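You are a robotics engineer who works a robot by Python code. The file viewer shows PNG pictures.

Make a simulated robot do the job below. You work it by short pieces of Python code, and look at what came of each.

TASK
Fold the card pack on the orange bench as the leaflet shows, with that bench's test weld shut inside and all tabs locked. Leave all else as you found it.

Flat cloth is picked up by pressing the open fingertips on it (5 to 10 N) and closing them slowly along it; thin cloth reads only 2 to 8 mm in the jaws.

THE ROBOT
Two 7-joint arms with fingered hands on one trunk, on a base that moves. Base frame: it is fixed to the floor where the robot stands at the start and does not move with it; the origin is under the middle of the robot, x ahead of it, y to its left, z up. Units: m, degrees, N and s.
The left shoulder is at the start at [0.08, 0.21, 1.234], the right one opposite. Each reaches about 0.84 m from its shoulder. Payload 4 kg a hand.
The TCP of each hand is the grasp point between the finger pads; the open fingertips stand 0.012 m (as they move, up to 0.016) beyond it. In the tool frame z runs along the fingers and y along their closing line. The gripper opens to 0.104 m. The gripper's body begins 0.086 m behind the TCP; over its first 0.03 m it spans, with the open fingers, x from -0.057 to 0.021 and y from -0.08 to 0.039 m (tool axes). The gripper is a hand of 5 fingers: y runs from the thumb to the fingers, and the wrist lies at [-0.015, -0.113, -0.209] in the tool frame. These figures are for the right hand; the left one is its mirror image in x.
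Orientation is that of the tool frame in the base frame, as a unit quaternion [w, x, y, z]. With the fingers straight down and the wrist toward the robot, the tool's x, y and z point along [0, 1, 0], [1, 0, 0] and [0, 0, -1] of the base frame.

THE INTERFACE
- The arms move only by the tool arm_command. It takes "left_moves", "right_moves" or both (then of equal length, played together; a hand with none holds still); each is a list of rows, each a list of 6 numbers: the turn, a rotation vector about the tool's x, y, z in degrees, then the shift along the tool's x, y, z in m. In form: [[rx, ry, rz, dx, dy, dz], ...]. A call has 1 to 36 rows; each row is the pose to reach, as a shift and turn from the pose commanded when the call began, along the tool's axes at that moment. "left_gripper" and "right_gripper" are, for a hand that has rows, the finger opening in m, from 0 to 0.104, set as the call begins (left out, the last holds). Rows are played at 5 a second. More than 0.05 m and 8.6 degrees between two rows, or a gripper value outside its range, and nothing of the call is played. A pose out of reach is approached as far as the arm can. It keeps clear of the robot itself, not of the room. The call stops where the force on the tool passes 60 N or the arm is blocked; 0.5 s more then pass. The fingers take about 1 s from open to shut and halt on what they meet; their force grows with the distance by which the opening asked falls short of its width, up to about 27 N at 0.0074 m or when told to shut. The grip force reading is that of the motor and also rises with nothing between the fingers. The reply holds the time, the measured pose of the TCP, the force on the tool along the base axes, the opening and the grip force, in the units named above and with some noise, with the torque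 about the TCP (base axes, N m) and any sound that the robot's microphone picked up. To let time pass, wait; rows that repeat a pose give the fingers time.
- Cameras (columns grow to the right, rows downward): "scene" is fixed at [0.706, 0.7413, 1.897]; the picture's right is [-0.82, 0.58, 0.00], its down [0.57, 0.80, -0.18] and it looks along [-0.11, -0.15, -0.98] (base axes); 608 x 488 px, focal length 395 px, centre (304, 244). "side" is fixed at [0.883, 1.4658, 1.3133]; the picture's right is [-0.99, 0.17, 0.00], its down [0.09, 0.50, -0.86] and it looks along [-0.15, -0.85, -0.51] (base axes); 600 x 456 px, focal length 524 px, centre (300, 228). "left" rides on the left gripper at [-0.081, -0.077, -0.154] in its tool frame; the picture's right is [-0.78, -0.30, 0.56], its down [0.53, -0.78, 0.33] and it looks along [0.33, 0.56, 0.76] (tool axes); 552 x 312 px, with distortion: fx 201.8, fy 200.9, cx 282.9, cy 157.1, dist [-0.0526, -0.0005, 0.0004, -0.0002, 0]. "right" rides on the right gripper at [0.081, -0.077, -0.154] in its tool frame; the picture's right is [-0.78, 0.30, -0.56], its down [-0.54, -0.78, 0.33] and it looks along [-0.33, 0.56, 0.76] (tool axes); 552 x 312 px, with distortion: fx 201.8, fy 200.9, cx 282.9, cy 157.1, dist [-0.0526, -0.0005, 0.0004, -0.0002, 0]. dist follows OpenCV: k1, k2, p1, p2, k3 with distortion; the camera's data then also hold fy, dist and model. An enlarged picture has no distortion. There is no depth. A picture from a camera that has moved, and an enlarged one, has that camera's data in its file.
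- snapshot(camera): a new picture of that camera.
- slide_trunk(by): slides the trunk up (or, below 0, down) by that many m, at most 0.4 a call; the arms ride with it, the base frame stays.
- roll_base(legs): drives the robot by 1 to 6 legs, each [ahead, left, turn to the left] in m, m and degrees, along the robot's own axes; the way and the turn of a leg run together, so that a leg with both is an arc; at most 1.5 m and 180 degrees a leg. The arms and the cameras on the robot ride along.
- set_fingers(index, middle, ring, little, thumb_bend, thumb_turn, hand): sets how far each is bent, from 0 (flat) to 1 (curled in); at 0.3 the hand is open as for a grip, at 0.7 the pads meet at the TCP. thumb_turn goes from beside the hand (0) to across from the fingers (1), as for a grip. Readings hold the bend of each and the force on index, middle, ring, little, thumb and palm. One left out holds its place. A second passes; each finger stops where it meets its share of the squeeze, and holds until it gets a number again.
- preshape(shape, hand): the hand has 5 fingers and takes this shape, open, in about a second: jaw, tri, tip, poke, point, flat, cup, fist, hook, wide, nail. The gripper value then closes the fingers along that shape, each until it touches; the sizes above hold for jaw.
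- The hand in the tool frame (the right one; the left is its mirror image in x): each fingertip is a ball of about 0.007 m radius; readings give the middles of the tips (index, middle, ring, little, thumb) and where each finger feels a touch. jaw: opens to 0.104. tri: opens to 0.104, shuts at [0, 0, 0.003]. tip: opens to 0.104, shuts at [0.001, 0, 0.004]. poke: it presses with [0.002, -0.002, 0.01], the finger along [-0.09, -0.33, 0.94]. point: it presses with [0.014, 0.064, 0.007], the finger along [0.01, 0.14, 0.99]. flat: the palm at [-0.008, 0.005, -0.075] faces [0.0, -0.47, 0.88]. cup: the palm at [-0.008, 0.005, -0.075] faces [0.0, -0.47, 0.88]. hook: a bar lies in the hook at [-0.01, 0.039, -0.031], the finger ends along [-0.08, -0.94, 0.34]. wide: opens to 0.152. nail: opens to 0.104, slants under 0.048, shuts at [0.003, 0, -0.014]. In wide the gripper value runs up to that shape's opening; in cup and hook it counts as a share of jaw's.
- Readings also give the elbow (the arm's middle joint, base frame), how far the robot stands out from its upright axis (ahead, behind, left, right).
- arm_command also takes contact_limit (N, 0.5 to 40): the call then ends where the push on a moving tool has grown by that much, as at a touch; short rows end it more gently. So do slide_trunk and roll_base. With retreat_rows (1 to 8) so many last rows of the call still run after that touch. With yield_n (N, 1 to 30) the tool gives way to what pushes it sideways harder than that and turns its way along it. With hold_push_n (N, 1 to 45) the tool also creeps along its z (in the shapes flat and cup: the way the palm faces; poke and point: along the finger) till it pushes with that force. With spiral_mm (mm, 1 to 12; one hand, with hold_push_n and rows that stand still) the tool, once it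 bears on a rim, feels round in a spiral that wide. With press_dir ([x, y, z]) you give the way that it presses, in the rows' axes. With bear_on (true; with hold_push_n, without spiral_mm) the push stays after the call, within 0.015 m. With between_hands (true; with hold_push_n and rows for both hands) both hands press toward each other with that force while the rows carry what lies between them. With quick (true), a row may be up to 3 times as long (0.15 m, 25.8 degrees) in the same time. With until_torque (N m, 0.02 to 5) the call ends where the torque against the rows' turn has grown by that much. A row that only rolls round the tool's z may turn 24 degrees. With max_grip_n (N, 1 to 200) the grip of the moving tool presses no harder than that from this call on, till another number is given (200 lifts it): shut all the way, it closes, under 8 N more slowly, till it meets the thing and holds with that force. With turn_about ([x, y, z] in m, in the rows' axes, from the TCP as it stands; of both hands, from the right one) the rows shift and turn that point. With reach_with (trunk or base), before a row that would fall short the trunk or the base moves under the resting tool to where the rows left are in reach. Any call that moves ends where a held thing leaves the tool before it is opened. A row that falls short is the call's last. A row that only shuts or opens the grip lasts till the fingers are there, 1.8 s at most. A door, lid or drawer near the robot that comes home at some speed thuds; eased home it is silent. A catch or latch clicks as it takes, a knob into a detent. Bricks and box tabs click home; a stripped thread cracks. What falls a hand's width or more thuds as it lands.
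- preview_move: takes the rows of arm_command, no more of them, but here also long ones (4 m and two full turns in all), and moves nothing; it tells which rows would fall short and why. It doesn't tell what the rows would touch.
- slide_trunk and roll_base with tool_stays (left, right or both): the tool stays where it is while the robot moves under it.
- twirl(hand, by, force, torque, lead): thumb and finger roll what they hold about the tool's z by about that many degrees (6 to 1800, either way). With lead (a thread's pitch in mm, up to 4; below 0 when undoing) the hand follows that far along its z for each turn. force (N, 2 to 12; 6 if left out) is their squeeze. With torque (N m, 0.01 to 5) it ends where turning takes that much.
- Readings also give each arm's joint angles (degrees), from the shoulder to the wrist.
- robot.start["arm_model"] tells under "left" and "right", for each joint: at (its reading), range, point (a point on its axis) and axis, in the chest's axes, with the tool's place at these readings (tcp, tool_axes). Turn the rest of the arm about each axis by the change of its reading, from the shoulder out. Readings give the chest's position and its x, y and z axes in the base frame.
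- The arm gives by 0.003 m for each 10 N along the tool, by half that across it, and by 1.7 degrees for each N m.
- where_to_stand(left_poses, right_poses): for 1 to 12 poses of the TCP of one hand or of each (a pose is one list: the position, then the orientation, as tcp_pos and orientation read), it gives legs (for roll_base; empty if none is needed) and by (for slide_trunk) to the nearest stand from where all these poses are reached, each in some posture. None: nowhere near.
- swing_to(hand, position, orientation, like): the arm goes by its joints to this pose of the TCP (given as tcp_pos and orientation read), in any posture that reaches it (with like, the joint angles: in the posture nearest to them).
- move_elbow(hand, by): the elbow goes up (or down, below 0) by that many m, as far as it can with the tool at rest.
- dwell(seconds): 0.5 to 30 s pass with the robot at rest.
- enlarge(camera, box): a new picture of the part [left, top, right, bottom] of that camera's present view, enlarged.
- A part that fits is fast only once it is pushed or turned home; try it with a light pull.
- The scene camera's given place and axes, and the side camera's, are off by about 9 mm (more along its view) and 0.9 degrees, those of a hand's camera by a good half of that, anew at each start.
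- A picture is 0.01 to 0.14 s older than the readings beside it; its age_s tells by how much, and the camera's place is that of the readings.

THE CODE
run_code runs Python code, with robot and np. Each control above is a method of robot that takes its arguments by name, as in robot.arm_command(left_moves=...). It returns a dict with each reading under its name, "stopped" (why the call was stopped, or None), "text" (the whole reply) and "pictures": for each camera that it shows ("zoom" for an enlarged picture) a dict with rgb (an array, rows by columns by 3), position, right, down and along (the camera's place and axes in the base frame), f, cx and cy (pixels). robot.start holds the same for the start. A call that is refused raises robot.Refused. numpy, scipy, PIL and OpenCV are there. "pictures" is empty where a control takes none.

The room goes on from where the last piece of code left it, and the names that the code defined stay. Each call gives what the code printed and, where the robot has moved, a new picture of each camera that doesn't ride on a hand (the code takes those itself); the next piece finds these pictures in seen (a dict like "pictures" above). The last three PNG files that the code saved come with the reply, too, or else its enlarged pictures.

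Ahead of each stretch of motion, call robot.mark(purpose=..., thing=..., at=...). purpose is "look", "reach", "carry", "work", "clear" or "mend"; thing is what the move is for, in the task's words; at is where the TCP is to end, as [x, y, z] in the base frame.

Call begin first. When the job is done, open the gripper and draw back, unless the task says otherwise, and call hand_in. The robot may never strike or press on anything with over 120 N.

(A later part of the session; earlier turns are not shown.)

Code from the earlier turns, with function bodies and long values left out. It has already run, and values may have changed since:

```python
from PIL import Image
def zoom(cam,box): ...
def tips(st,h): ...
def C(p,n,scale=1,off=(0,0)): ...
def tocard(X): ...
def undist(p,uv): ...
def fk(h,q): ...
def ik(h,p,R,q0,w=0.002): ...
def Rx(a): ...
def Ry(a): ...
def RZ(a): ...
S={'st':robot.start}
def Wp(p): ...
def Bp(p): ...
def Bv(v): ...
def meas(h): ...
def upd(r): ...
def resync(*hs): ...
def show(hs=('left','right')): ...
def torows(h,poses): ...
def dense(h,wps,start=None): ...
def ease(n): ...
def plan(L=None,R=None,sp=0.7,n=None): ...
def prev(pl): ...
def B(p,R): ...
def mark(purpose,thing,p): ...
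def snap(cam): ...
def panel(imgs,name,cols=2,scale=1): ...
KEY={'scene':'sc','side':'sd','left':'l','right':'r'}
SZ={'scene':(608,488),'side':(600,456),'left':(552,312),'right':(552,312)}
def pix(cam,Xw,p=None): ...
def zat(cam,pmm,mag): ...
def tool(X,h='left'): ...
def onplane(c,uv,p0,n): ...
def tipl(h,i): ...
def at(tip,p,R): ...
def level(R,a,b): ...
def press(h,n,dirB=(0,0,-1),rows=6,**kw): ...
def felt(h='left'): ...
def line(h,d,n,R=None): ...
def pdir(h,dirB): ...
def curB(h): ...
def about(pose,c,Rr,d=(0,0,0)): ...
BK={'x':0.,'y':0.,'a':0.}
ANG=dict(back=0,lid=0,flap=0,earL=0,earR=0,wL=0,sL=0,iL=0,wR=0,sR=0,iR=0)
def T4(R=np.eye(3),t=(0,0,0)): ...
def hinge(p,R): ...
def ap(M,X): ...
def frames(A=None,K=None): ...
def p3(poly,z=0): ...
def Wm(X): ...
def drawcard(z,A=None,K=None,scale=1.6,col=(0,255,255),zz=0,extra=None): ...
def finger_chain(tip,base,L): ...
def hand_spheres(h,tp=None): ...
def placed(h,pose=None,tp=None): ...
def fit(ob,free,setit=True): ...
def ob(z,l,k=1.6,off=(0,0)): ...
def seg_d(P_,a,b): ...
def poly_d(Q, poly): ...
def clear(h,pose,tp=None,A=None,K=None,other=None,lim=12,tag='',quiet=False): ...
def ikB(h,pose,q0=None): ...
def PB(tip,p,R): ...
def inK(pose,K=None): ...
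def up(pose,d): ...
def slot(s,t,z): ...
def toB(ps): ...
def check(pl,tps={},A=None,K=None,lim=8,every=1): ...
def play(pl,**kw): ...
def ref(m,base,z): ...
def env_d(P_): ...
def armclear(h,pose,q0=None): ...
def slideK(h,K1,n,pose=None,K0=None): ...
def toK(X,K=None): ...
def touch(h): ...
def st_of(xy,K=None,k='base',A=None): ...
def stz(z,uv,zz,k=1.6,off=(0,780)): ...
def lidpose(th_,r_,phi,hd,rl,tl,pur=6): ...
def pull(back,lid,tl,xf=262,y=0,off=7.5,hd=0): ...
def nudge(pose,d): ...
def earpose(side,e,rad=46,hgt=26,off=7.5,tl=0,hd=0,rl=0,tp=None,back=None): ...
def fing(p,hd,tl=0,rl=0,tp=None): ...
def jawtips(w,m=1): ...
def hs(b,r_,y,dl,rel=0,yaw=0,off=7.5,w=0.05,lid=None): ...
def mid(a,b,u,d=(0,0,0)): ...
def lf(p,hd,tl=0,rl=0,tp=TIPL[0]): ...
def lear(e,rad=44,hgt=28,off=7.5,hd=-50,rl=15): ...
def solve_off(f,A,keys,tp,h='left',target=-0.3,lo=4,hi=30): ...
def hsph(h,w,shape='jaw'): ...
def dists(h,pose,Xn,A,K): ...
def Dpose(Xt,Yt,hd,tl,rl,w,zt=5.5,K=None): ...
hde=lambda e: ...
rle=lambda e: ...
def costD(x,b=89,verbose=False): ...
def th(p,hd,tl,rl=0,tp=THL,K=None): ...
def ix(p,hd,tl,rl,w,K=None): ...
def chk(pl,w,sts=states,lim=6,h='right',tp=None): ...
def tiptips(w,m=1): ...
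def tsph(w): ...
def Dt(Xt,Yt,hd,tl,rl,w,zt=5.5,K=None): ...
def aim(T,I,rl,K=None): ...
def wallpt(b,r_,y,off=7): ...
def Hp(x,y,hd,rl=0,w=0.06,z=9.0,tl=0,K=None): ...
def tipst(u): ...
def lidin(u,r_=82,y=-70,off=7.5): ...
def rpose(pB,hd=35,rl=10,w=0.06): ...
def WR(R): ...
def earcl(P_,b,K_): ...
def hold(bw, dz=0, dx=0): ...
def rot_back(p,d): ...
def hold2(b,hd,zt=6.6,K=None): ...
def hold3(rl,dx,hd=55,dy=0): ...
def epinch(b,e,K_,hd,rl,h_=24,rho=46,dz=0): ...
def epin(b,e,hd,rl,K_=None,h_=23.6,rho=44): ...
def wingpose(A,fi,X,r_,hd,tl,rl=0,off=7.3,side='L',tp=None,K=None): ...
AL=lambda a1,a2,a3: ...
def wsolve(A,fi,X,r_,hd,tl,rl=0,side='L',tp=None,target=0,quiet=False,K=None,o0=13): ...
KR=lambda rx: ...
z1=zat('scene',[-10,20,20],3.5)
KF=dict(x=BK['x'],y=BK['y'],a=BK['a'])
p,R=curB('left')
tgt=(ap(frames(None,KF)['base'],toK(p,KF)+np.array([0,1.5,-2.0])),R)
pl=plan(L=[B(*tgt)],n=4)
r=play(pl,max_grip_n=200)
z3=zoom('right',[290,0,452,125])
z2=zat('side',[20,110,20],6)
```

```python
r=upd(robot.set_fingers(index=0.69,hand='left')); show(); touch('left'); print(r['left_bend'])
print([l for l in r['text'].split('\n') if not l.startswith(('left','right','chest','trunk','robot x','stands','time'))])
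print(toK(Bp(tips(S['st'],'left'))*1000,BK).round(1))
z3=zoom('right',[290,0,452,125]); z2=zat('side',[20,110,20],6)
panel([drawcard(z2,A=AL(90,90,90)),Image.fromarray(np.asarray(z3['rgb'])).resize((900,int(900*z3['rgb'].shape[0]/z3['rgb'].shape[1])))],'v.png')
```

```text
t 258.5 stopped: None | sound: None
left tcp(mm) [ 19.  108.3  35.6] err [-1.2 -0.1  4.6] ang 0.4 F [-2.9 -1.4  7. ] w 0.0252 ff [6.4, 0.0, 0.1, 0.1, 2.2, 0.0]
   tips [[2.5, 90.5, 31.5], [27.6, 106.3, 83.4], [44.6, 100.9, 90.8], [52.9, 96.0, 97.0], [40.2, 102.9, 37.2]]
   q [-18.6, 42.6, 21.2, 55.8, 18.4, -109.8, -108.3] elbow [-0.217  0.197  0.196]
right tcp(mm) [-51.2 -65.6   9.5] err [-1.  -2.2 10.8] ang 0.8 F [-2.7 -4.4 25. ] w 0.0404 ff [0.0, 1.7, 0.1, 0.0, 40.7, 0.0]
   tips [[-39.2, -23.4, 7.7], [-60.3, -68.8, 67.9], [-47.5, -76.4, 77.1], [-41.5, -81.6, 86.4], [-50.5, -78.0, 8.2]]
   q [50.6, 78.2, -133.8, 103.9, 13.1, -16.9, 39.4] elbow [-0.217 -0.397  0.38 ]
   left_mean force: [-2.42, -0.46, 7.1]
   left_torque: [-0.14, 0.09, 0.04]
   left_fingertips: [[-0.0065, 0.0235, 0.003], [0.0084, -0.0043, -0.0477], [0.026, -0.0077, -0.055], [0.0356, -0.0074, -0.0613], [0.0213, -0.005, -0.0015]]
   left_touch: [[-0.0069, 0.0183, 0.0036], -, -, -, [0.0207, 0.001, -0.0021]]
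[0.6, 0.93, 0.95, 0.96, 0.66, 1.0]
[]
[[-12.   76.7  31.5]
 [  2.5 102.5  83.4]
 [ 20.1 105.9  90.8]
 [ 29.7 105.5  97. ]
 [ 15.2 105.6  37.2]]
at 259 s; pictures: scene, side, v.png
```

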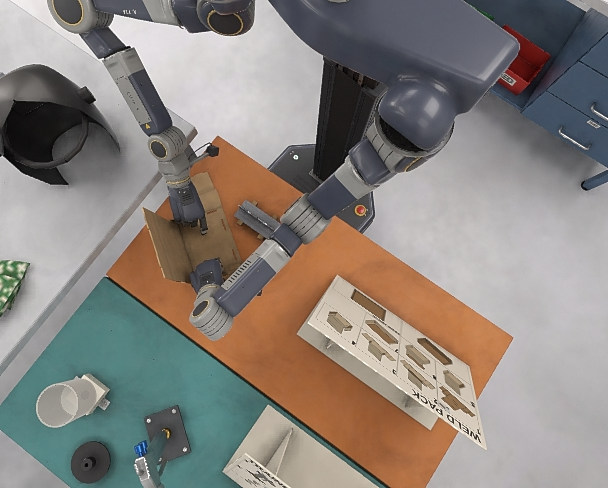

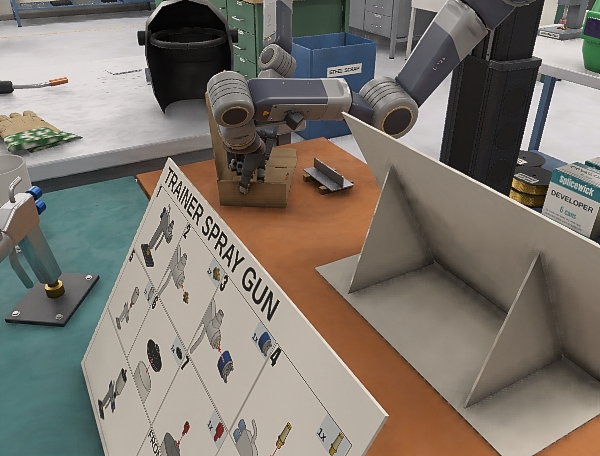

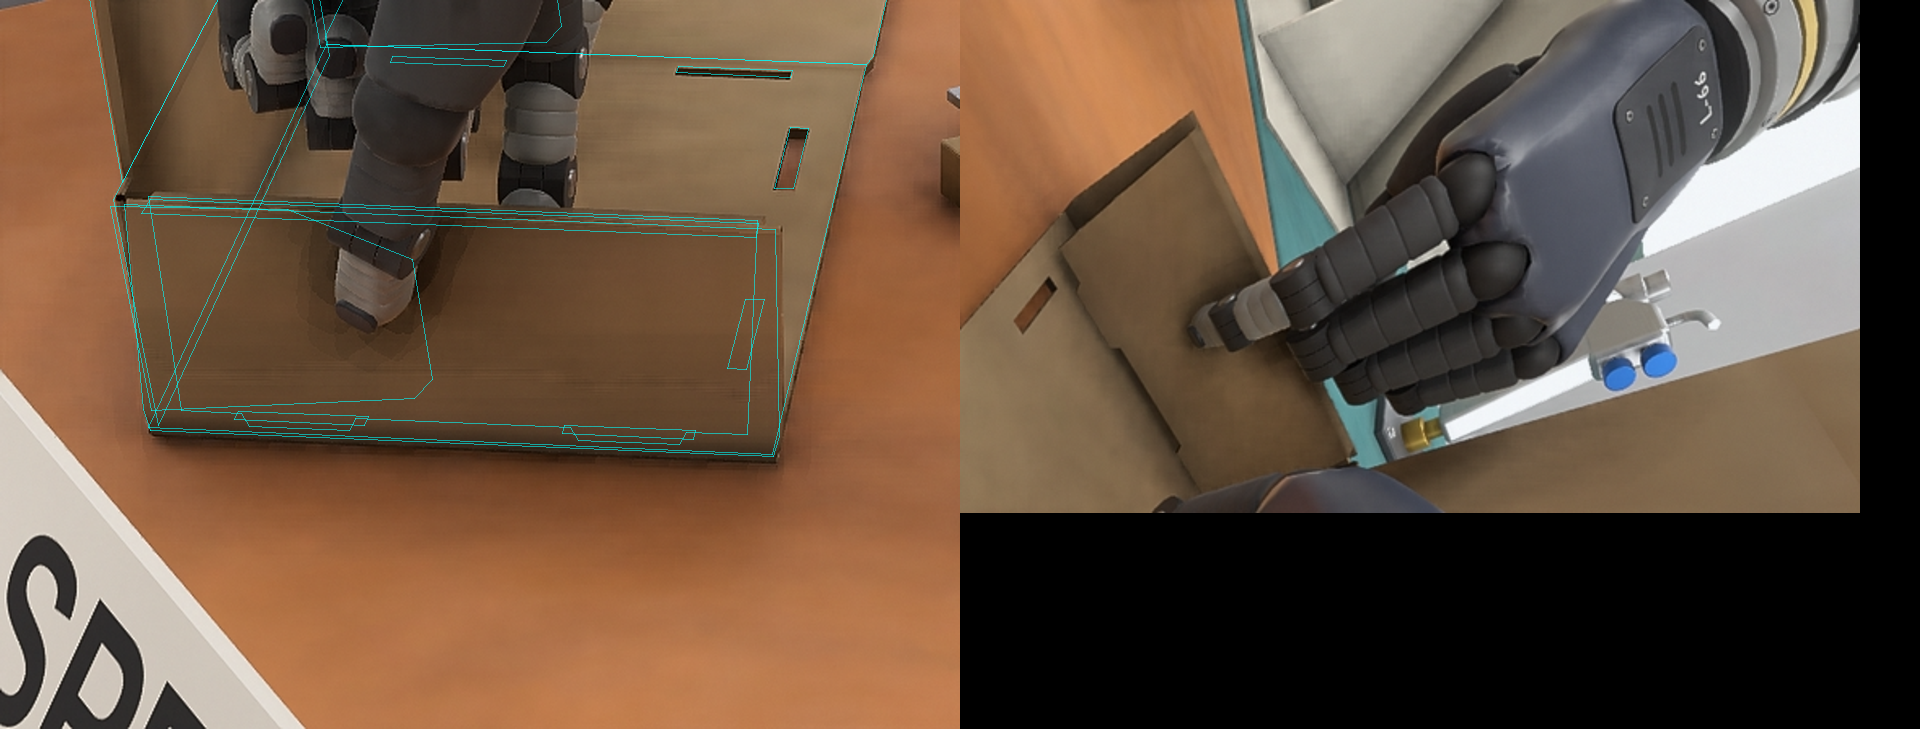

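```python
r=upd(robot.dwell(seconds=1.0)); show(('left',)); touch('left'); print(r['left_bend'], r.get('left_grip_force'))
print(r['text'])
print(toK(Bp(tips(S['st'],'left'))*1000,BK).round(1))
```

```text
t 259.5 stopped: None | sound: None
left tcp(mm) [ 19.1 108.2  35.5] err [-1.1 -0.2  4.5] ang 0.4 F [-2.5 -2.4  6.3] w 0.0254 ff [6.3, 0.0, 0.1, 0.0, 2.0, 0.0]
   tips [[2.6, 90.4, 31.4], [27.6, 106.1, 83.3], [44.7, 100.8, 90.7], [53.0, 95.9, 96.9], [41.2, 103.2, 37.6]]
   q [-18.6, 42.6, 21.2, 55.8, 18.4, -109.8, -108.3] elbow [-0.217  0.197  0.196]
   left_mean force: [-3.02, -1.76, 6.35]
   left_torque: [-0.11, 0.06, 0.05]
   left_fingertips: [[-0.0065, 0.0235, 0.003], [0.0084, -0.0043, -0.0477], [0.026, -0.0077, -0.055], [0.0356, -0.0074, -0.0613], [0.022, -0.0058, -0.002]]
   left_touch: [[-0.0066, 0.0183, 0.0037], -, -, -, [0.0221, 0.0, -0.0021]]
[0.6, 0.93, 0.95, 0.96, 0.68, 1.0] None
time: 259.5
left_tcp_pos: [0.8157, 0.5387, 0.8401]
left_orientation: [-0.023, 0.993, -0.116, 0.001]
left_ft_force: [-1.9, -2.9, 6.3]
left_mean force: [-3.02, -1.76, 6.35]
left_torque: [-0.11, 0.06, 0.05]
left_grip_width: 0.0254
left_grasp_force: 4.0
left_shape: fingers
left_bend: [0.6, 0.93, 0.95, 0.96, 0.68, 1.0]
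left_finger forces: [6.3, 0.0, 0.1, 0.0, 2.0, 0.0]
left_fingertips: [[-0.0065, 0.0235, 0.003], [0.0084, -0.0043, -0.0477], [0.026, -0.0077, -0.055], [0.0356, -0.0074, -0.0613], [0.022, -0.0058, -0.002]]
left_touch: [[-0.0066, 0.0183, 0.0037], -, -, -, [0.0221, 0.0, -0.0021]]
left_joint angles: [-18.6, 42.6, 21.2, 55.8, 18.4, -109.8, -108.3]
left_elbow: [0.5652, 0.5679, 1.0005]
right_tcp_pos: [0.7893, 0.3532, 0.8141]
right_orientation: [0.138, 0.084, 0.987, 0.02]
right_ft_force: [-2.3, -5.0, 25.3]
right_mean force: [-2.7, -4.59, 25.63]
right_still pressing with: 25
right_torque: [-0.38, -0.1, -0.1]
right_grip_width: 0.0404
right_grasp_force: 21.5
right_shape: fingers
right_bend: [0.42, 1.0, 1.0, 1.0, 0.68, 1.0]
right_finger forces: [0.1, 1.7, 0.0, 0.0, 41.3, 0.2]
right_fingertips: [[0.0066, 0.0433, 0.0028], [-0.0089, -0.0028, -0.0585], [-0.0257, -0.0042, -0.0635], [-0.0355, -0.006, -0.0705], [-0.0061, -0.0113, 0.0031]]
right_touch: [-, [-0.0115, 0.0027, -0.0296], -, -, [-0.004, -0.0138, 0.0113]]
right_joint angles: [50.6, 78.2, -133.8, 103.9, 13.2, -16.9, 39.4]
right_elbow: [0.708, -0.0082, 1.185]
trunk travel left (down, up): [-0.609, 0.231]
robot x, y, heading: [0.3525, 0.3688, 13.9]
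stands out: [0.598, 0.27, 0.291, 0.524]
chest position: [0.3518, 0.3655, 1.2337]
chest axes: [[0.9711, 0.2385, 0.0011], [-0.2385, 0.9711, 0.0009], [-0.0009, -0.0012, 1.0]]
[[-11.8  76.6  31.4]
 [  2.7 102.4  83.3]
 [ 20.2 105.9  90.7]
 [ 29.8 105.5  96.9]
 [ 16.  106.3  37.6]]
at 260 s; pictures: scene, side
```

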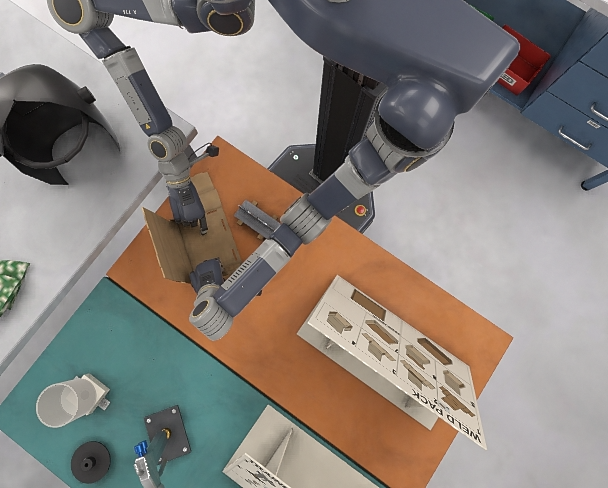

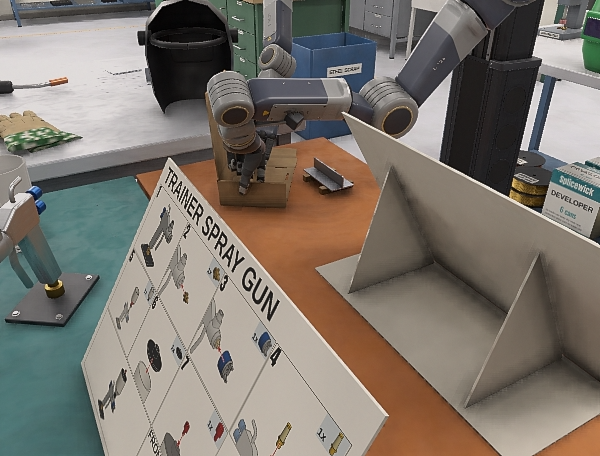

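```python
def mvK(h,d,K=None):
    p,R=curB(h); M=frames(None,K or KF)['base']; return B(p+M[:3,:3]@np.array(d,float),R)
def rep(h='left',K=None):
    s=S['st']; M=frames(None,K or KF)['base']
    print('t',s['time'],'stop',s['stopped'],'sound',s.get('sound'),'| F(blank)',np.round(M[:3,:3].T@Bv(s[h+'_ft_force']),1),'ff',s[h+'_finger forces'],'bend',s[h+'_bend'],'w',s[h+'_grip_width'])
    print('  tcp',toK(Bp(meas(h)[0])*1000,K or KF).round(1),'cmd',toK(curB(h)[0],K or KF).round(1),'tips',toK(Bp(tips(s,h))*1000,K or KF).round(1).tolist()); print('  q',s[h+'_joint angles'])
def big(z,w=900): return Image.fromarray(np.asarray(z['rgb'])).resize((w,int(w*z['rgb'].shape[0]/z['rgb'].shape[1])),Image.LANCZOS)
t_=mvK('left',(0,-1.5,6.5)); mark('work','left inner wall',t_[0])
pl=plan(L=[t_],n=4); pl['left']+= [pl['left'][-1]]*2
r=play(pl); rep(); touch('left')
z3=zoom('right',[290,0,452,125]); z2=zat('side',[20,110,20],6)
panel([drawcard(z2,A=AL(90,90,90)),big(z3)],'v.png')
```

```text
t 261.0 stop None sound None | F(blank) [-1.7 -1.9  3.2] ff [4.3, 0.0, 0.0, 0.0, 1.3, 0.0] bend [0.59, 0.93, 0.95, 0.96, 0.7, 1.0] w 0.0294
  tcp [-4.3 98.5 39.6] cmd [-5.  99.3 37.5] tips [[-9.7, 77.8, 34.5], [4.1, 100.8, 87.4], [21.6, 104.3, 94.8], [31.3, 103.9, 101.1], [23.1, 106.7, 41.1]]
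  q [-18.9, 42.7, 21.1, 56.7, 18.4, -110.2, -107.6]
   left_mean force: [-0.99, -1.94, 1.38]
   left_torque: [-0.05, 0.02, 0.04]
   left_fingertips: [[-0.0059, 0.0208, 0.0041], [0.0084, -0.0043, -0.0477], [0.026, -0.0077, -0.055], [0.0356, -0.0074, -0.0613], [0.0276, -0.0075, -0.0012]]
   left_touch: [[-0.0045, 0.0177, 0.0067], -, -, -, [0.0272, -0.0008, -0.0024]]
at 261 s; pictures: scene, side, v.png
```

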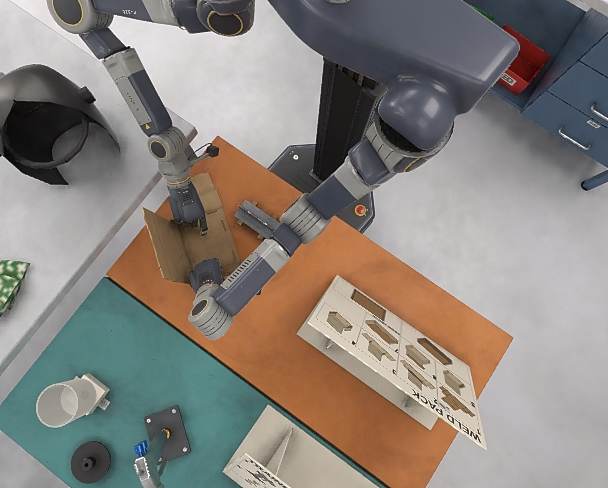

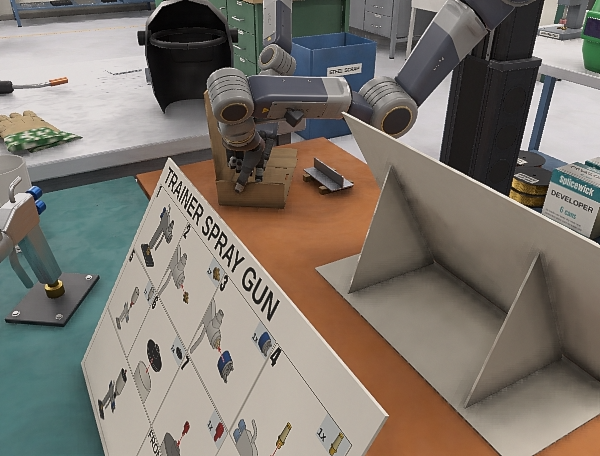

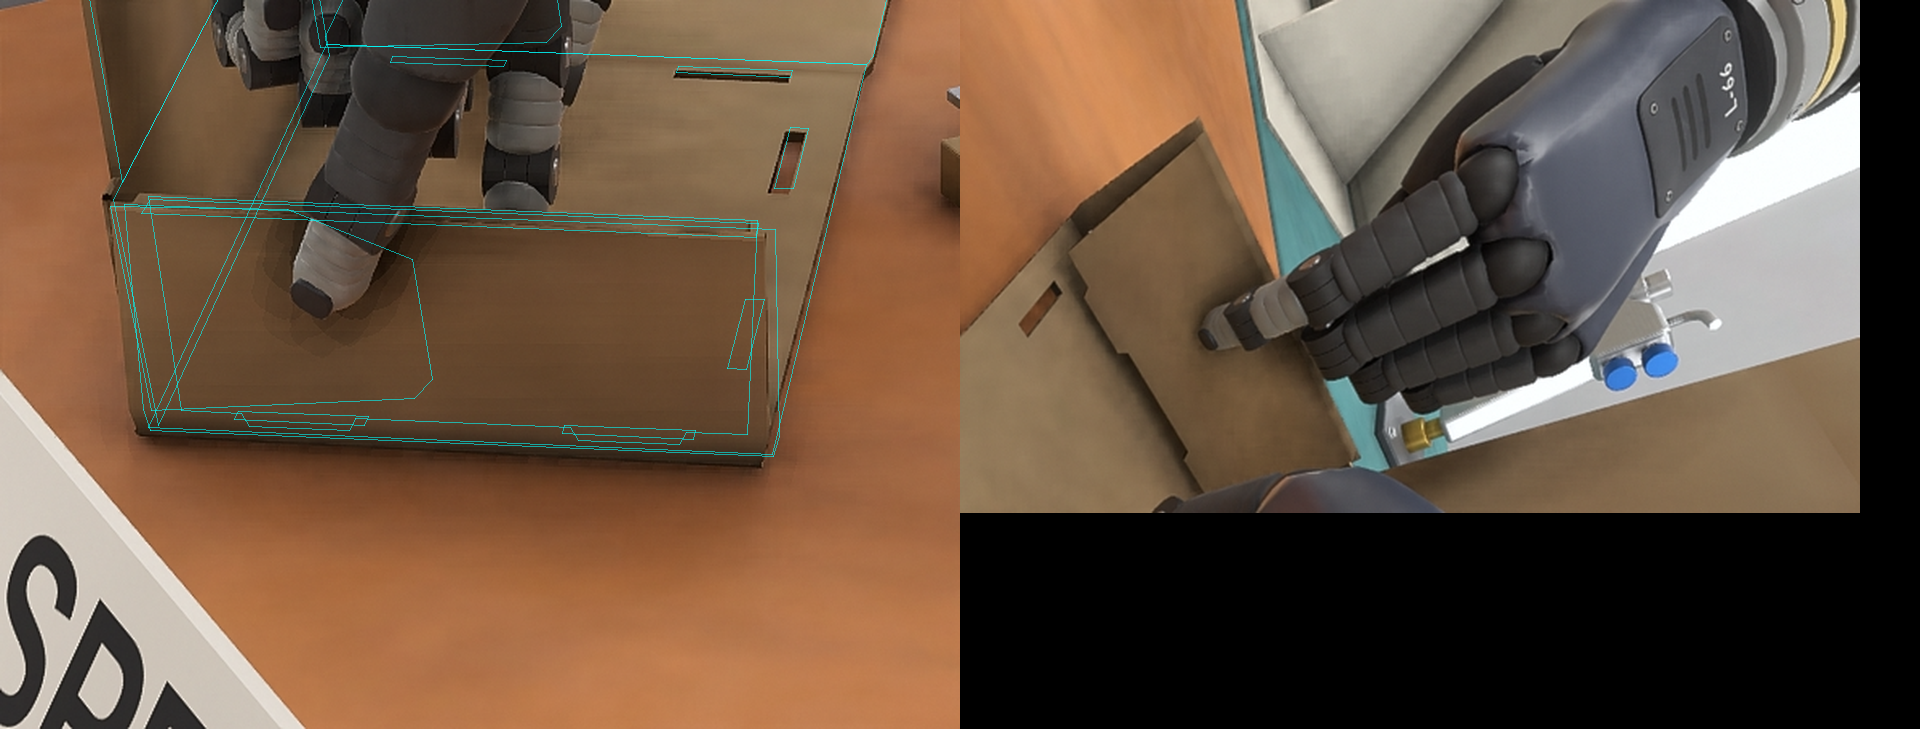

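```python
p,R=curB('left'); tb=p+R@(np.array(S['st']['left_fingertips'][4])*1000)
for ang in (-8,-14):
    Rn=RZ(ang)@R; pn=tb+RZ(ang)@(p-tb)
    print(ang, armclear('left',(pn,Rn)))
    clear('left',(pn,Rn),A={**AL(90,90,90),'back':86},lim=15)
    pl=plan(L=[B(pn,Rn)],n=5); prev(pl)
```

```text
-8 (array([ -17.,   45.,   18.,   52.,   18., -112., -115.]), np.float64(0.0), array([-205.,  196.,  206.]), array([ 92., 186., 252.]), {})
 {'wL:thtip': -0.2, 'iL:f0tip': 0.4, 'earL:thtip': 3.3, 'sL:thtip': 4.0, 'iL:thtip': 6.6, 'wL:thumb': 7.1, 'wL:f0tip': 7.2, 'sL:thumb': 7.6, 'sL:f1': 8.4, 'iL:f0': 8.9, 'iL:f1': 9.4, 'wL:f1': 10.1, 'sL:f0tip': 10.1, 'sL:f0': 10.7, 'iL:thumb': 13.2, 'sL:f2': 13.7, 'earL:thumb': 14.8, 'iL:f2': 14.8}
every row is in reach
left fingertips at the last pose, as now bent (base frame): [[0.805, 0.525, 0.838], [0.826, 0.541, 0.89], [0.842, 0.537, 0.898], [0.852, 0.534, 0.904], [0.846, 0.54, 0.845]]
-14 (array([ -16.,   47.,   16.,   48.,   17., -113., -120.]), np.float64(0.0), array([-197.,  197.,  212.]), array([100., 181., 252.]), {})
 {'iL:f0tip': -3.6, 'wL:thtip': -0.2, 'wL:f0tip': 3.2, 'earL:thtip': 3.3, 'sL:thtip': 4.3, 'iL:f0': 4.7, 'iL:thtip': 6.6, 'sL:f0': 6.7, 'sL:f0tip': 7.2, 'wL:thumb': 7.6, 'sL:f1': 7.9, 'sL:thumb': 8.2, 'iL:f1': 9.2, 'wL:f1': 10.1, 'wL:f0': 11.5, 'sL:f2': 13.7, 'iL:thumb': 13.7, 'iL:f2': 14.6, 'earL:thumb': 15.0}
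every row is in reach
left fingertips at the last pose, as now bent (base frame): [[0.803, 0.529, 0.838], [0.826, 0.543, 0.89], [0.841, 0.538, 0.898], [0.852, 0.533, 0.904], [0.846, 0.54, 0.845]]
at 261 s; pictures: scene, side
```

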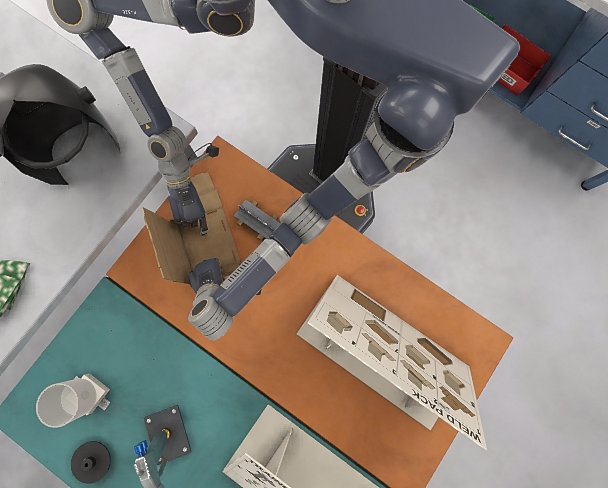

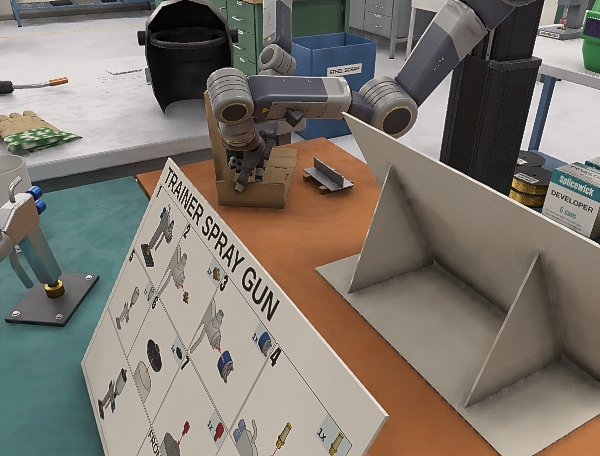

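```python
ang=-14; Rn=RZ(ang)@R; pn=tb+RZ(ang)@(p-tb)
t_=B(pn,Rn); mark('work','left inner wall',t_[0])
pl=plan(L=[t_],n=6); pl['left']+= [pl['left'][-1]]*1
r=play(pl); rep(); touch('left'); rep('right')
z3=zoom('right',[290,0,452,125]); z2=zat('side',[20,110,20],6)
panel([drawcard(z2,A=AL(90,90,90)),big(z3)],'v.png')
```

```text
t 262.6 stop None sound None | F(blank) [ 3.1 -6.1  3. ] ff [8.5, 0.0, 0.0, 0.0, 2.4, 0.0] bend [0.56, 0.93, 0.95, 0.96, 0.71, 1.0] w 0.0313
  tcp [ -4.4 105.2  40.2] cmd [ -6.1 106.2  37.5] tips [[-14.1, 81.9, 33.6], [4.1, 105.3, 88.0], [21.9, 104.6, 95.5], [31.2, 101.9, 101.8], [23.7, 108.1, 42.3]]
  q [-16.4, 46.9, 16.3, 49.0, 17.8, -113.4, -119.1]
   left_torque: [-0.13, 0.01, 0.25]
   left_fingertips: [[-0.0045, 0.0252, 0.0053], [0.0084, -0.0043, -0.0477], [0.026, -0.0077, -0.055], [0.0356, -0.0074, -0.0613], [0.0269, -0.0089, -0.0016]]
   left_touch: [[-0.0041, 0.0197, 0.0067], -, -, -, [0.0273, -0.0029, -0.0029]]
t 262.6 stop None sound None | F(blank) [-2.6 -3.2 25.6] ff [0.0, 2.8, 0.0, 0.0, 41.4, 0.1] bend [0.42, 1.0, 1.0, 1.0, 0.68, 1.0] w 0.0401
  tcp [ 15.5 -85.6   9.3] cmd [ 15.2 -83.7  -1.3] tips [[5.8, -42.8, 7.5], [9.1, -92.7, 67.7], [24.1, -93.2, 76.9], [31.8, -94.9, 86.2], [23.0, -95.3, 7.7]]
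  q [50.6, 78.1, -133.8, 104.0, 13.1, -17.0, 39.3]
at 263 s; pictures: scene, side, v.png
```

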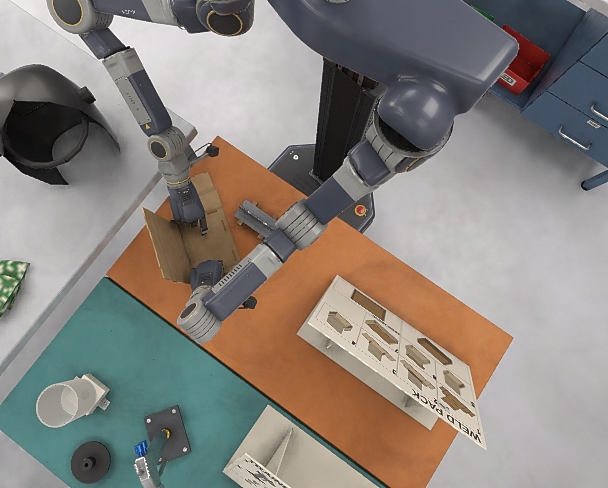

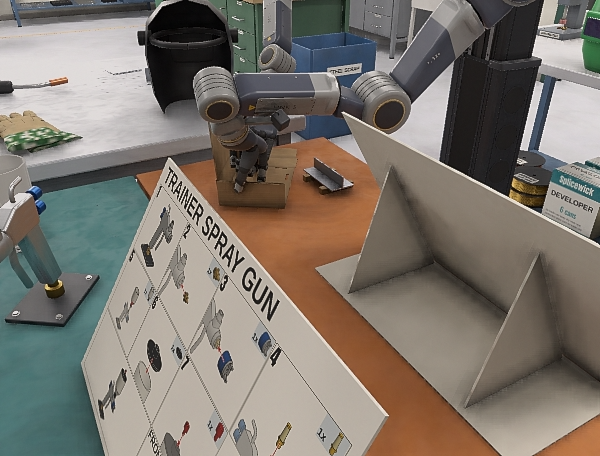

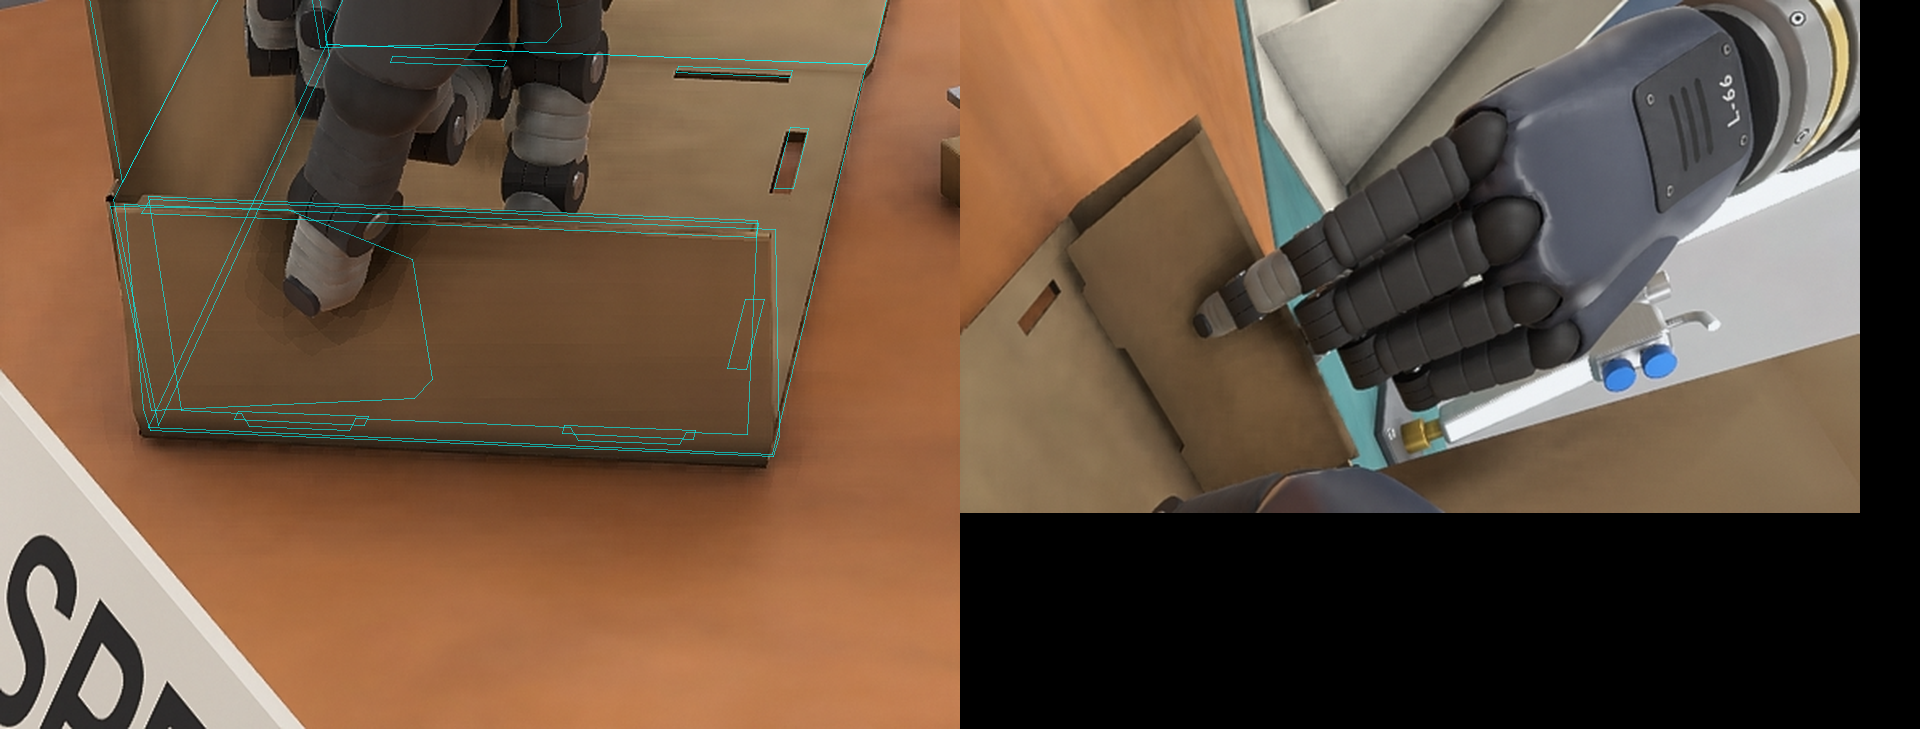

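```python
print(KEY,SZ)
z1=zat('scene',[-10,20,20],3.5)
z3=zoom('right',[300,30,392,110]); z3['cam']=C(z3,KEY['right'])
z4=zoom('left',[230,90,380,200]); z4['cam']=C(z4,KEY['left'])
panel([drawcard(z1,A=AL(90,90,78)),drawcard(z3,A=AL(90,90,90)),drawcard(z4,A=AL(90,90,90)),big(z3)],'v.png')
```

```text
{'scene': 'sc', 'side': 'sd', 'left': 'l', 'right': 'r'} {'scene': (608, 488), 'side': (600, 456), 'left': (552, 312), 'right': (552, 312)}
at 263 s; pictures: v.png
```

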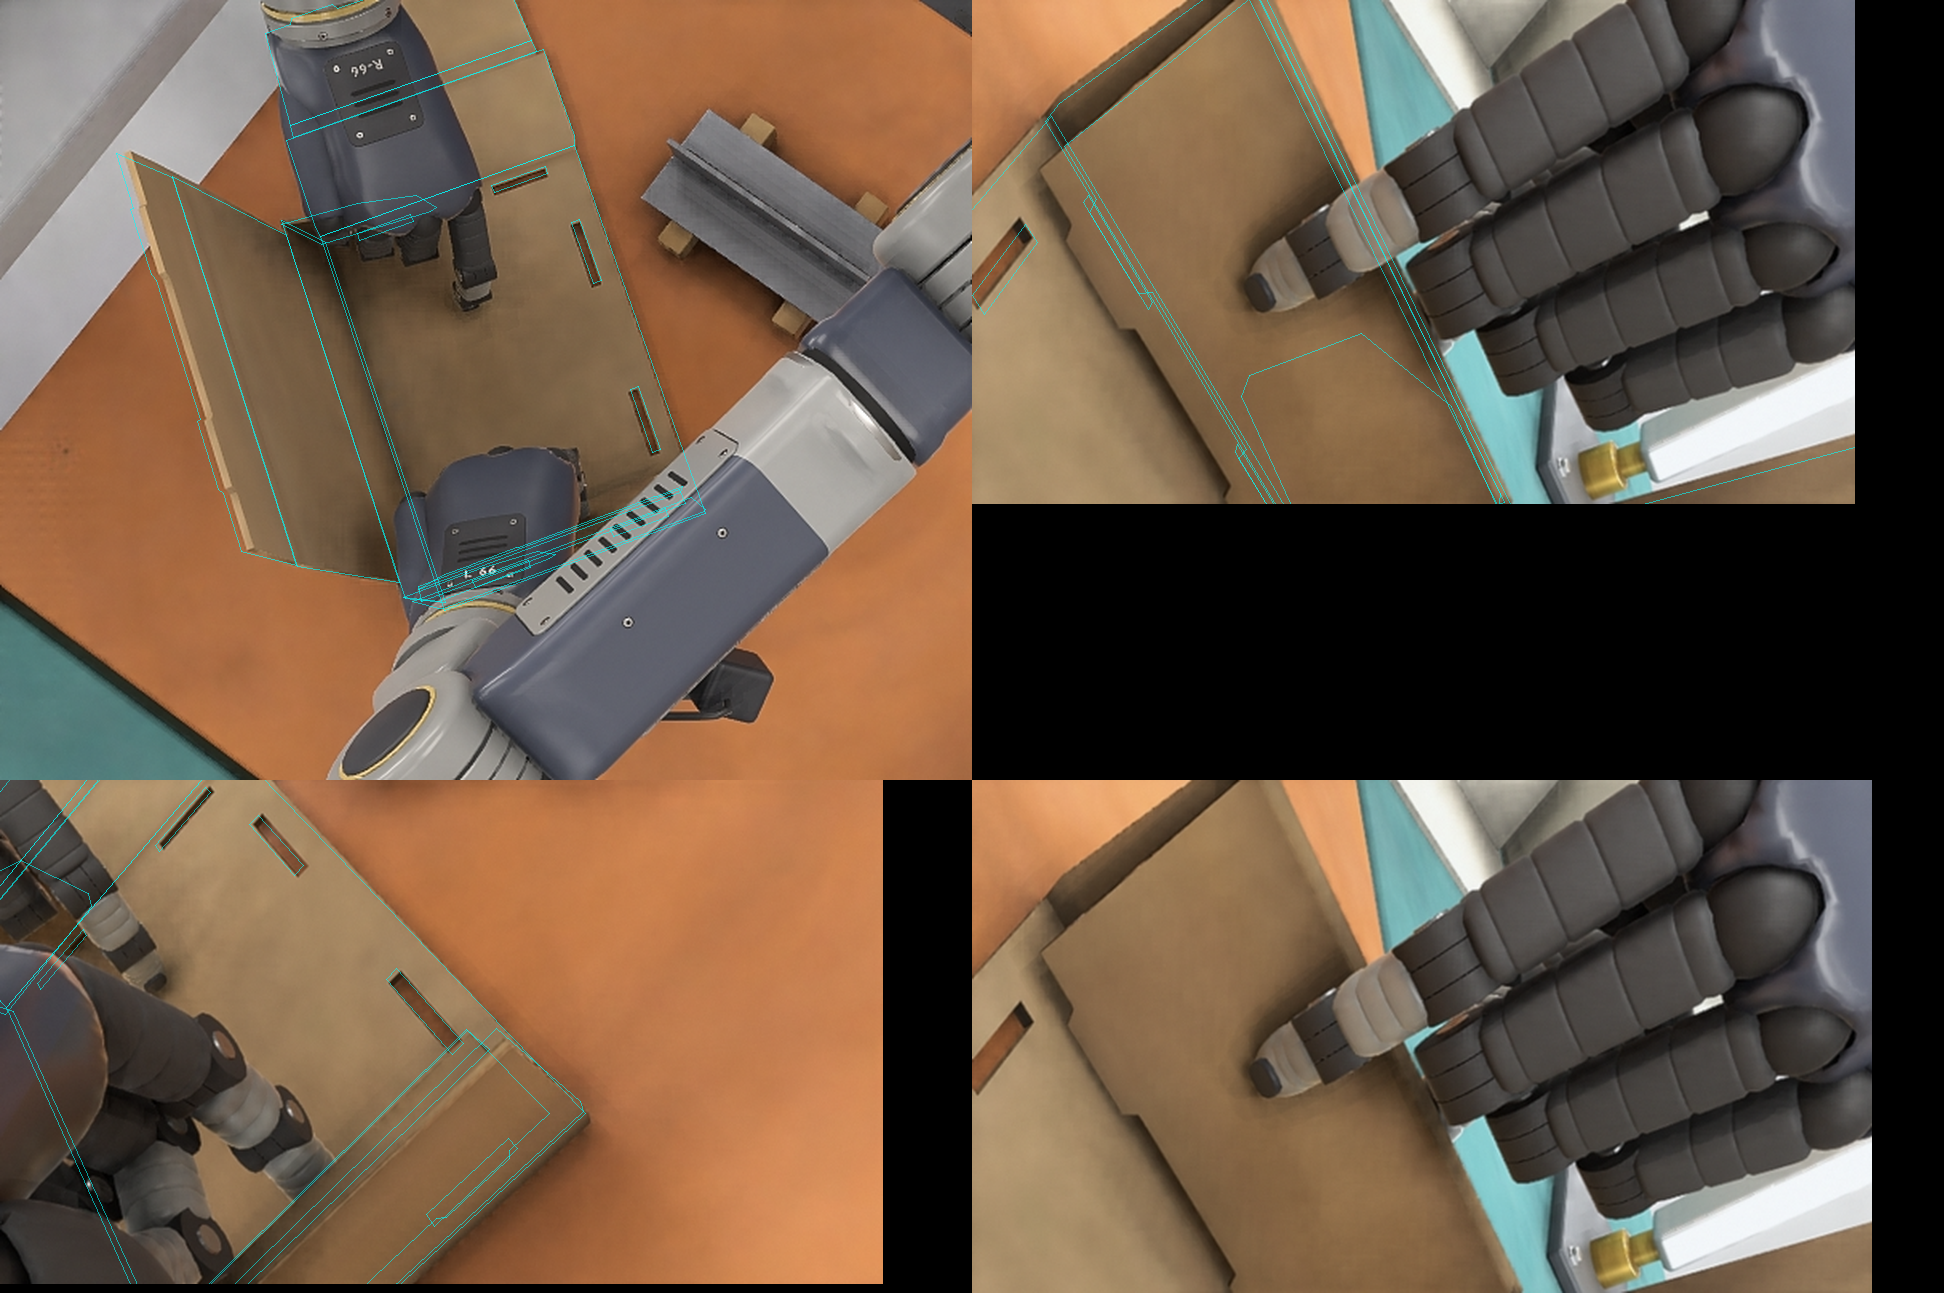

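```python
ANG.update(AL(90,95,70))
o=ob(z1,[((519,180),'base',(-35,-92)),((585,254),'base',(-54.4,-45)),((643,421),'base',(-54.4,45))])
fit(o,['x','y','a'])
o3=ob(z3,[((1042,170),'iL',(-60.6,209,-2.7)),((1068,235),'iL',(-46,212,-2.7)),((1121,328),'iL',(-24.5,212,-2.7)),((1136,329),'iL',(-23,209,-2.7)),((1230,487),'iL',(23,209,-2.7))],off=(972,0))
for a1 in (88,90,92):
    ANG['wL']=a1; fit(o3,['sL','iL']); print(toK(ap(frames()['iL'],np.array([[-35,212,-1.35],[-35,158.8,-1.35]])),BK).round(1))
ANG['wL']=90; fit(o3,['sL','iL'])
z5=zat('side',[-30,135,40],12)
z6=zoom('right',[325,15,375,65]); z6['cam']=C(z6,KEY['right'])
panel([drawcard(z3),drawcard(z4),big(z5),big(z6)],'v.png')
```

```text
{'x': np.float64(-22.5), 'y': np.float64(16.9), 'a': np.float64(-28.9)} res [-0.2  0.2  0.2 -0.4 -0.   0.3]
{'sL': np.float64(136.1), 'iL': np.float64(32.9)} res [ 2.   4.7  1.6  6.  -0.  -1.1 -0.5 -2.7  0.6 -3.5]
[[-35.   84.   -5. ]
 [-35.   96.   46.9]]
{'sL': np.float64(128.6), 'iL': np.float64(41.1)} res [ 2.   4.8  1.6  6.  -0.  -1.2 -0.5 -2.6  0.6 -3.4]
[[-35.   84.1  -4.9]
 [-35.   93.7  47.4]]
{'sL': np.float64(122.0), 'iL': np.float64(48.1)} res [ 1.9  4.8  1.6  5.9 -0.  -1.3 -0.6 -2.6  0.6 -3.4]
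[[-35.   84.2  -4.9]
 [-35.   91.5  47.8]]
{'sL': np.float64(128.6), 'iL': np.float64(41.1)} res [ 2.   4.8  1.6  6.  -0.  -1.2 -0.5 -2.6  0.6 -3.4]
at 263 s; pictures: v.png
```

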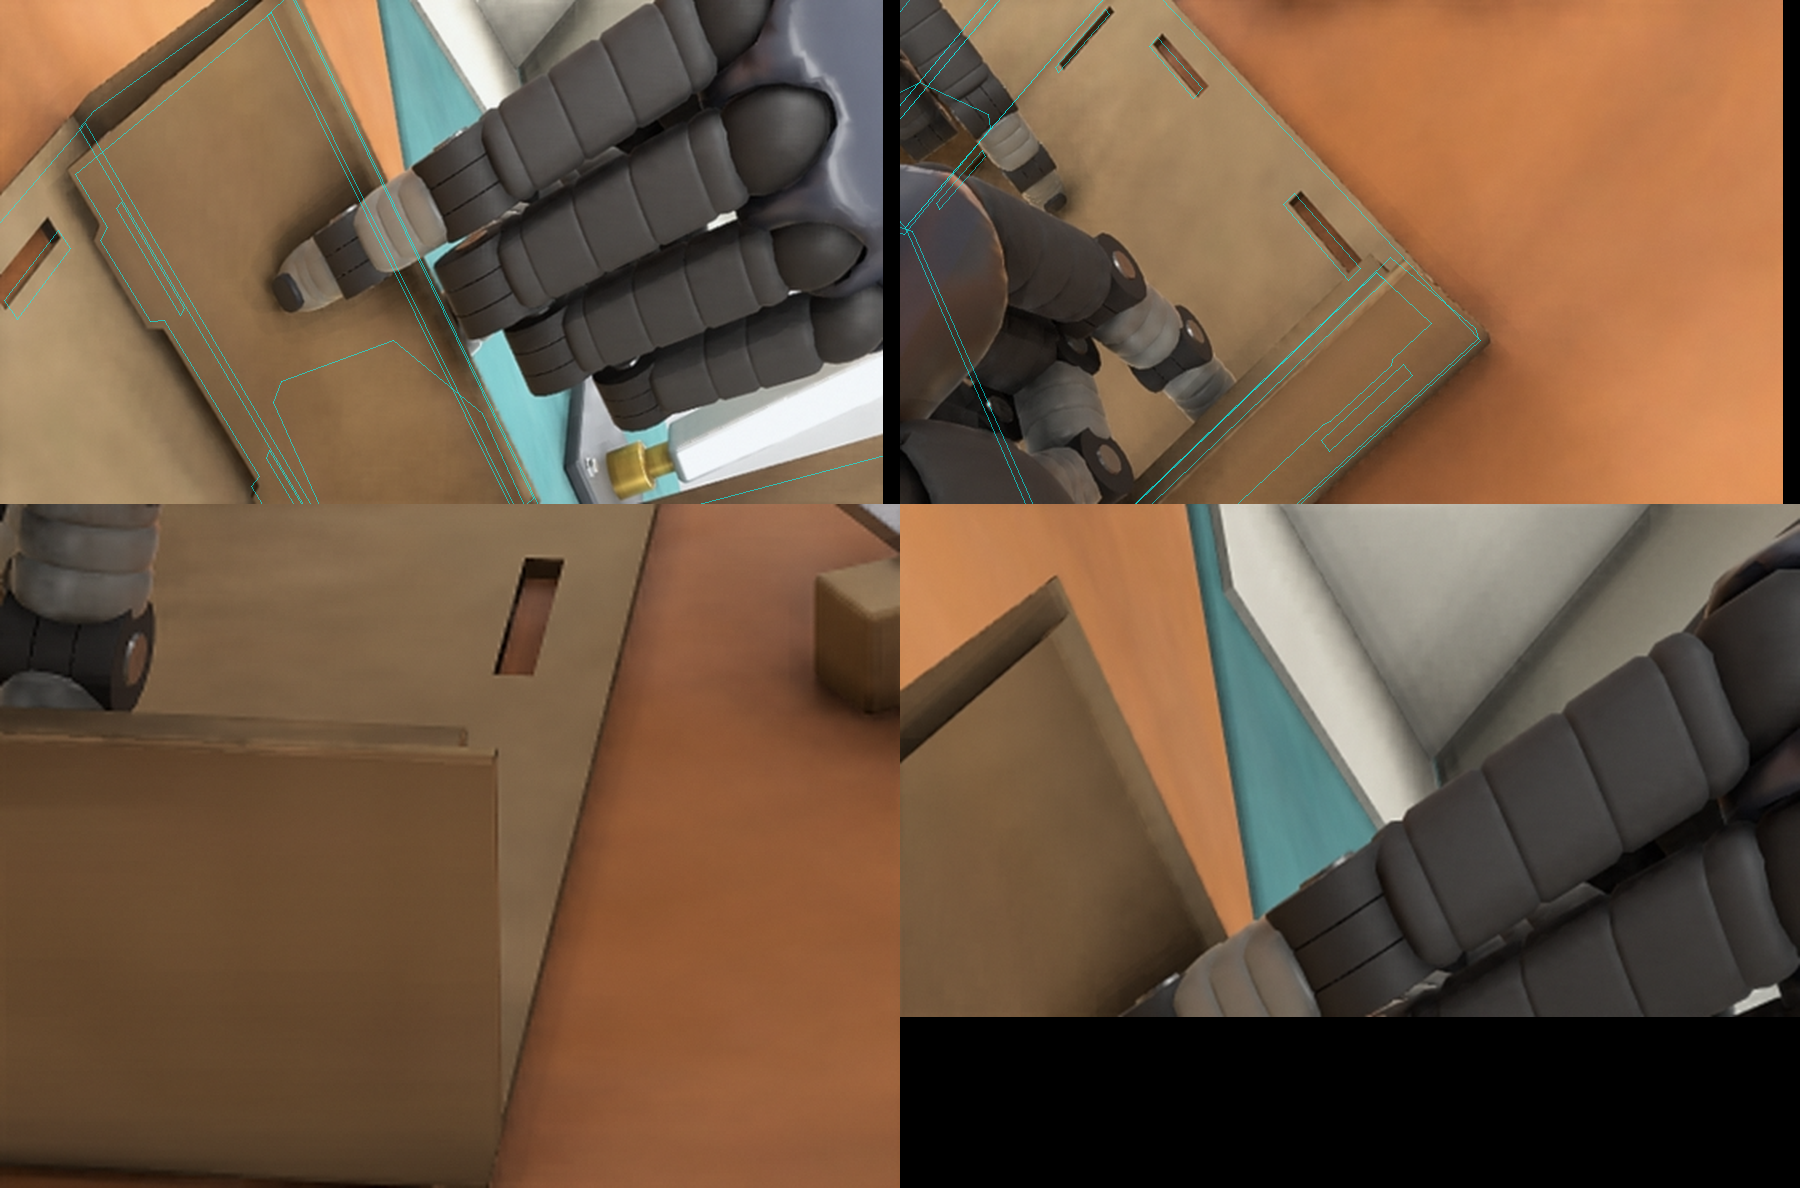

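```python
ANG.update(AL(90,92,75))
t_=mvK('left',(0,10,3)); mark('work','left inner wall',t_[0])
pl=plan(L=[t_],n=6); pl['left']+= [pl['left'][-1]]*1
r=play(pl); rep(); touch('left'); rep('right')
z3=zoom('right',[300,30,392,110]); z3['cam']=C(z3,KEY['right']); z2=zat('side',[20,110,20],6)
panel([drawcard(z2,A=AL(90,90,90)),big(z3)],'v.png')
```

```text
TXT ['stopped in row 7 (left hand): the held thing left the tool; the commanded pose is now the measured one']
t 264.5 stop stopped in row 7 (left hand): the held thing left the tool; the commanded pose is now the measured one sound None | F(blank) [ 1.1 -6.  -1. ] ff [6.4, 0.0, 0.0, 0.0, 1.0, 0.0] bend [0.54, 0.93, 0.95, 0.96, 0.72, 1.0] w 0.0333
  tcp [ -4.5 112.   42.5] cmd [ -5. 115.  43.] tips [[-14.9, 86.9, 36.7], [4.1, 112.4, 90.3], [21.9, 111.7, 97.8], [31.2, 109.1, 104.1], [24.6, 113.4, 44.5]]
  q [-15.5, 47.4, 16.2, 48.4, 17.9, -113.9, -119.7]
   left_torque: [-0.05, -0.04, 0.1]
   left_fingertips: [[-0.0048, 0.027, 0.0046], [0.0084, -0.0043, -0.0477], [0.026, -0.0077, -0.055], [0.0356, -0.0074, -0.0613], [0.0282, -0.0076, -0.0017]]
   left_touch: [[-0.0054, 0.0231, 0.007], -, -, -, [0.0285, -0.0014, -0.0016]]
t 264.5 stop stopped in row 7 (left hand): the held thing left the tool; the commanded pose is now the measured one sound None | F(blank) [-2.4  0.4 23.8] ff [0.5, 8.5, 0.0, 0.0, 27.2, 0.0] bend [0.42, 1.0, 1.0, 1.0, 0.69, 1.0] w 0.039
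  tcp [ 14.3 -85.    7.2] cmd [ 15.2 -83.7  -1.3] tips [[5.5, -42.5, 3.9], [8.3, -91.1, 64.6], [22.7, -93.0, 74.8], [30.4, -94.7, 84.1], [21.8, -92.8, 6.6]]
  q [50.9, 77.7, -133.7, 103.8, 12.6, -16.5, 39.1]
at 265 s; pictures: scene, side, v.png
```

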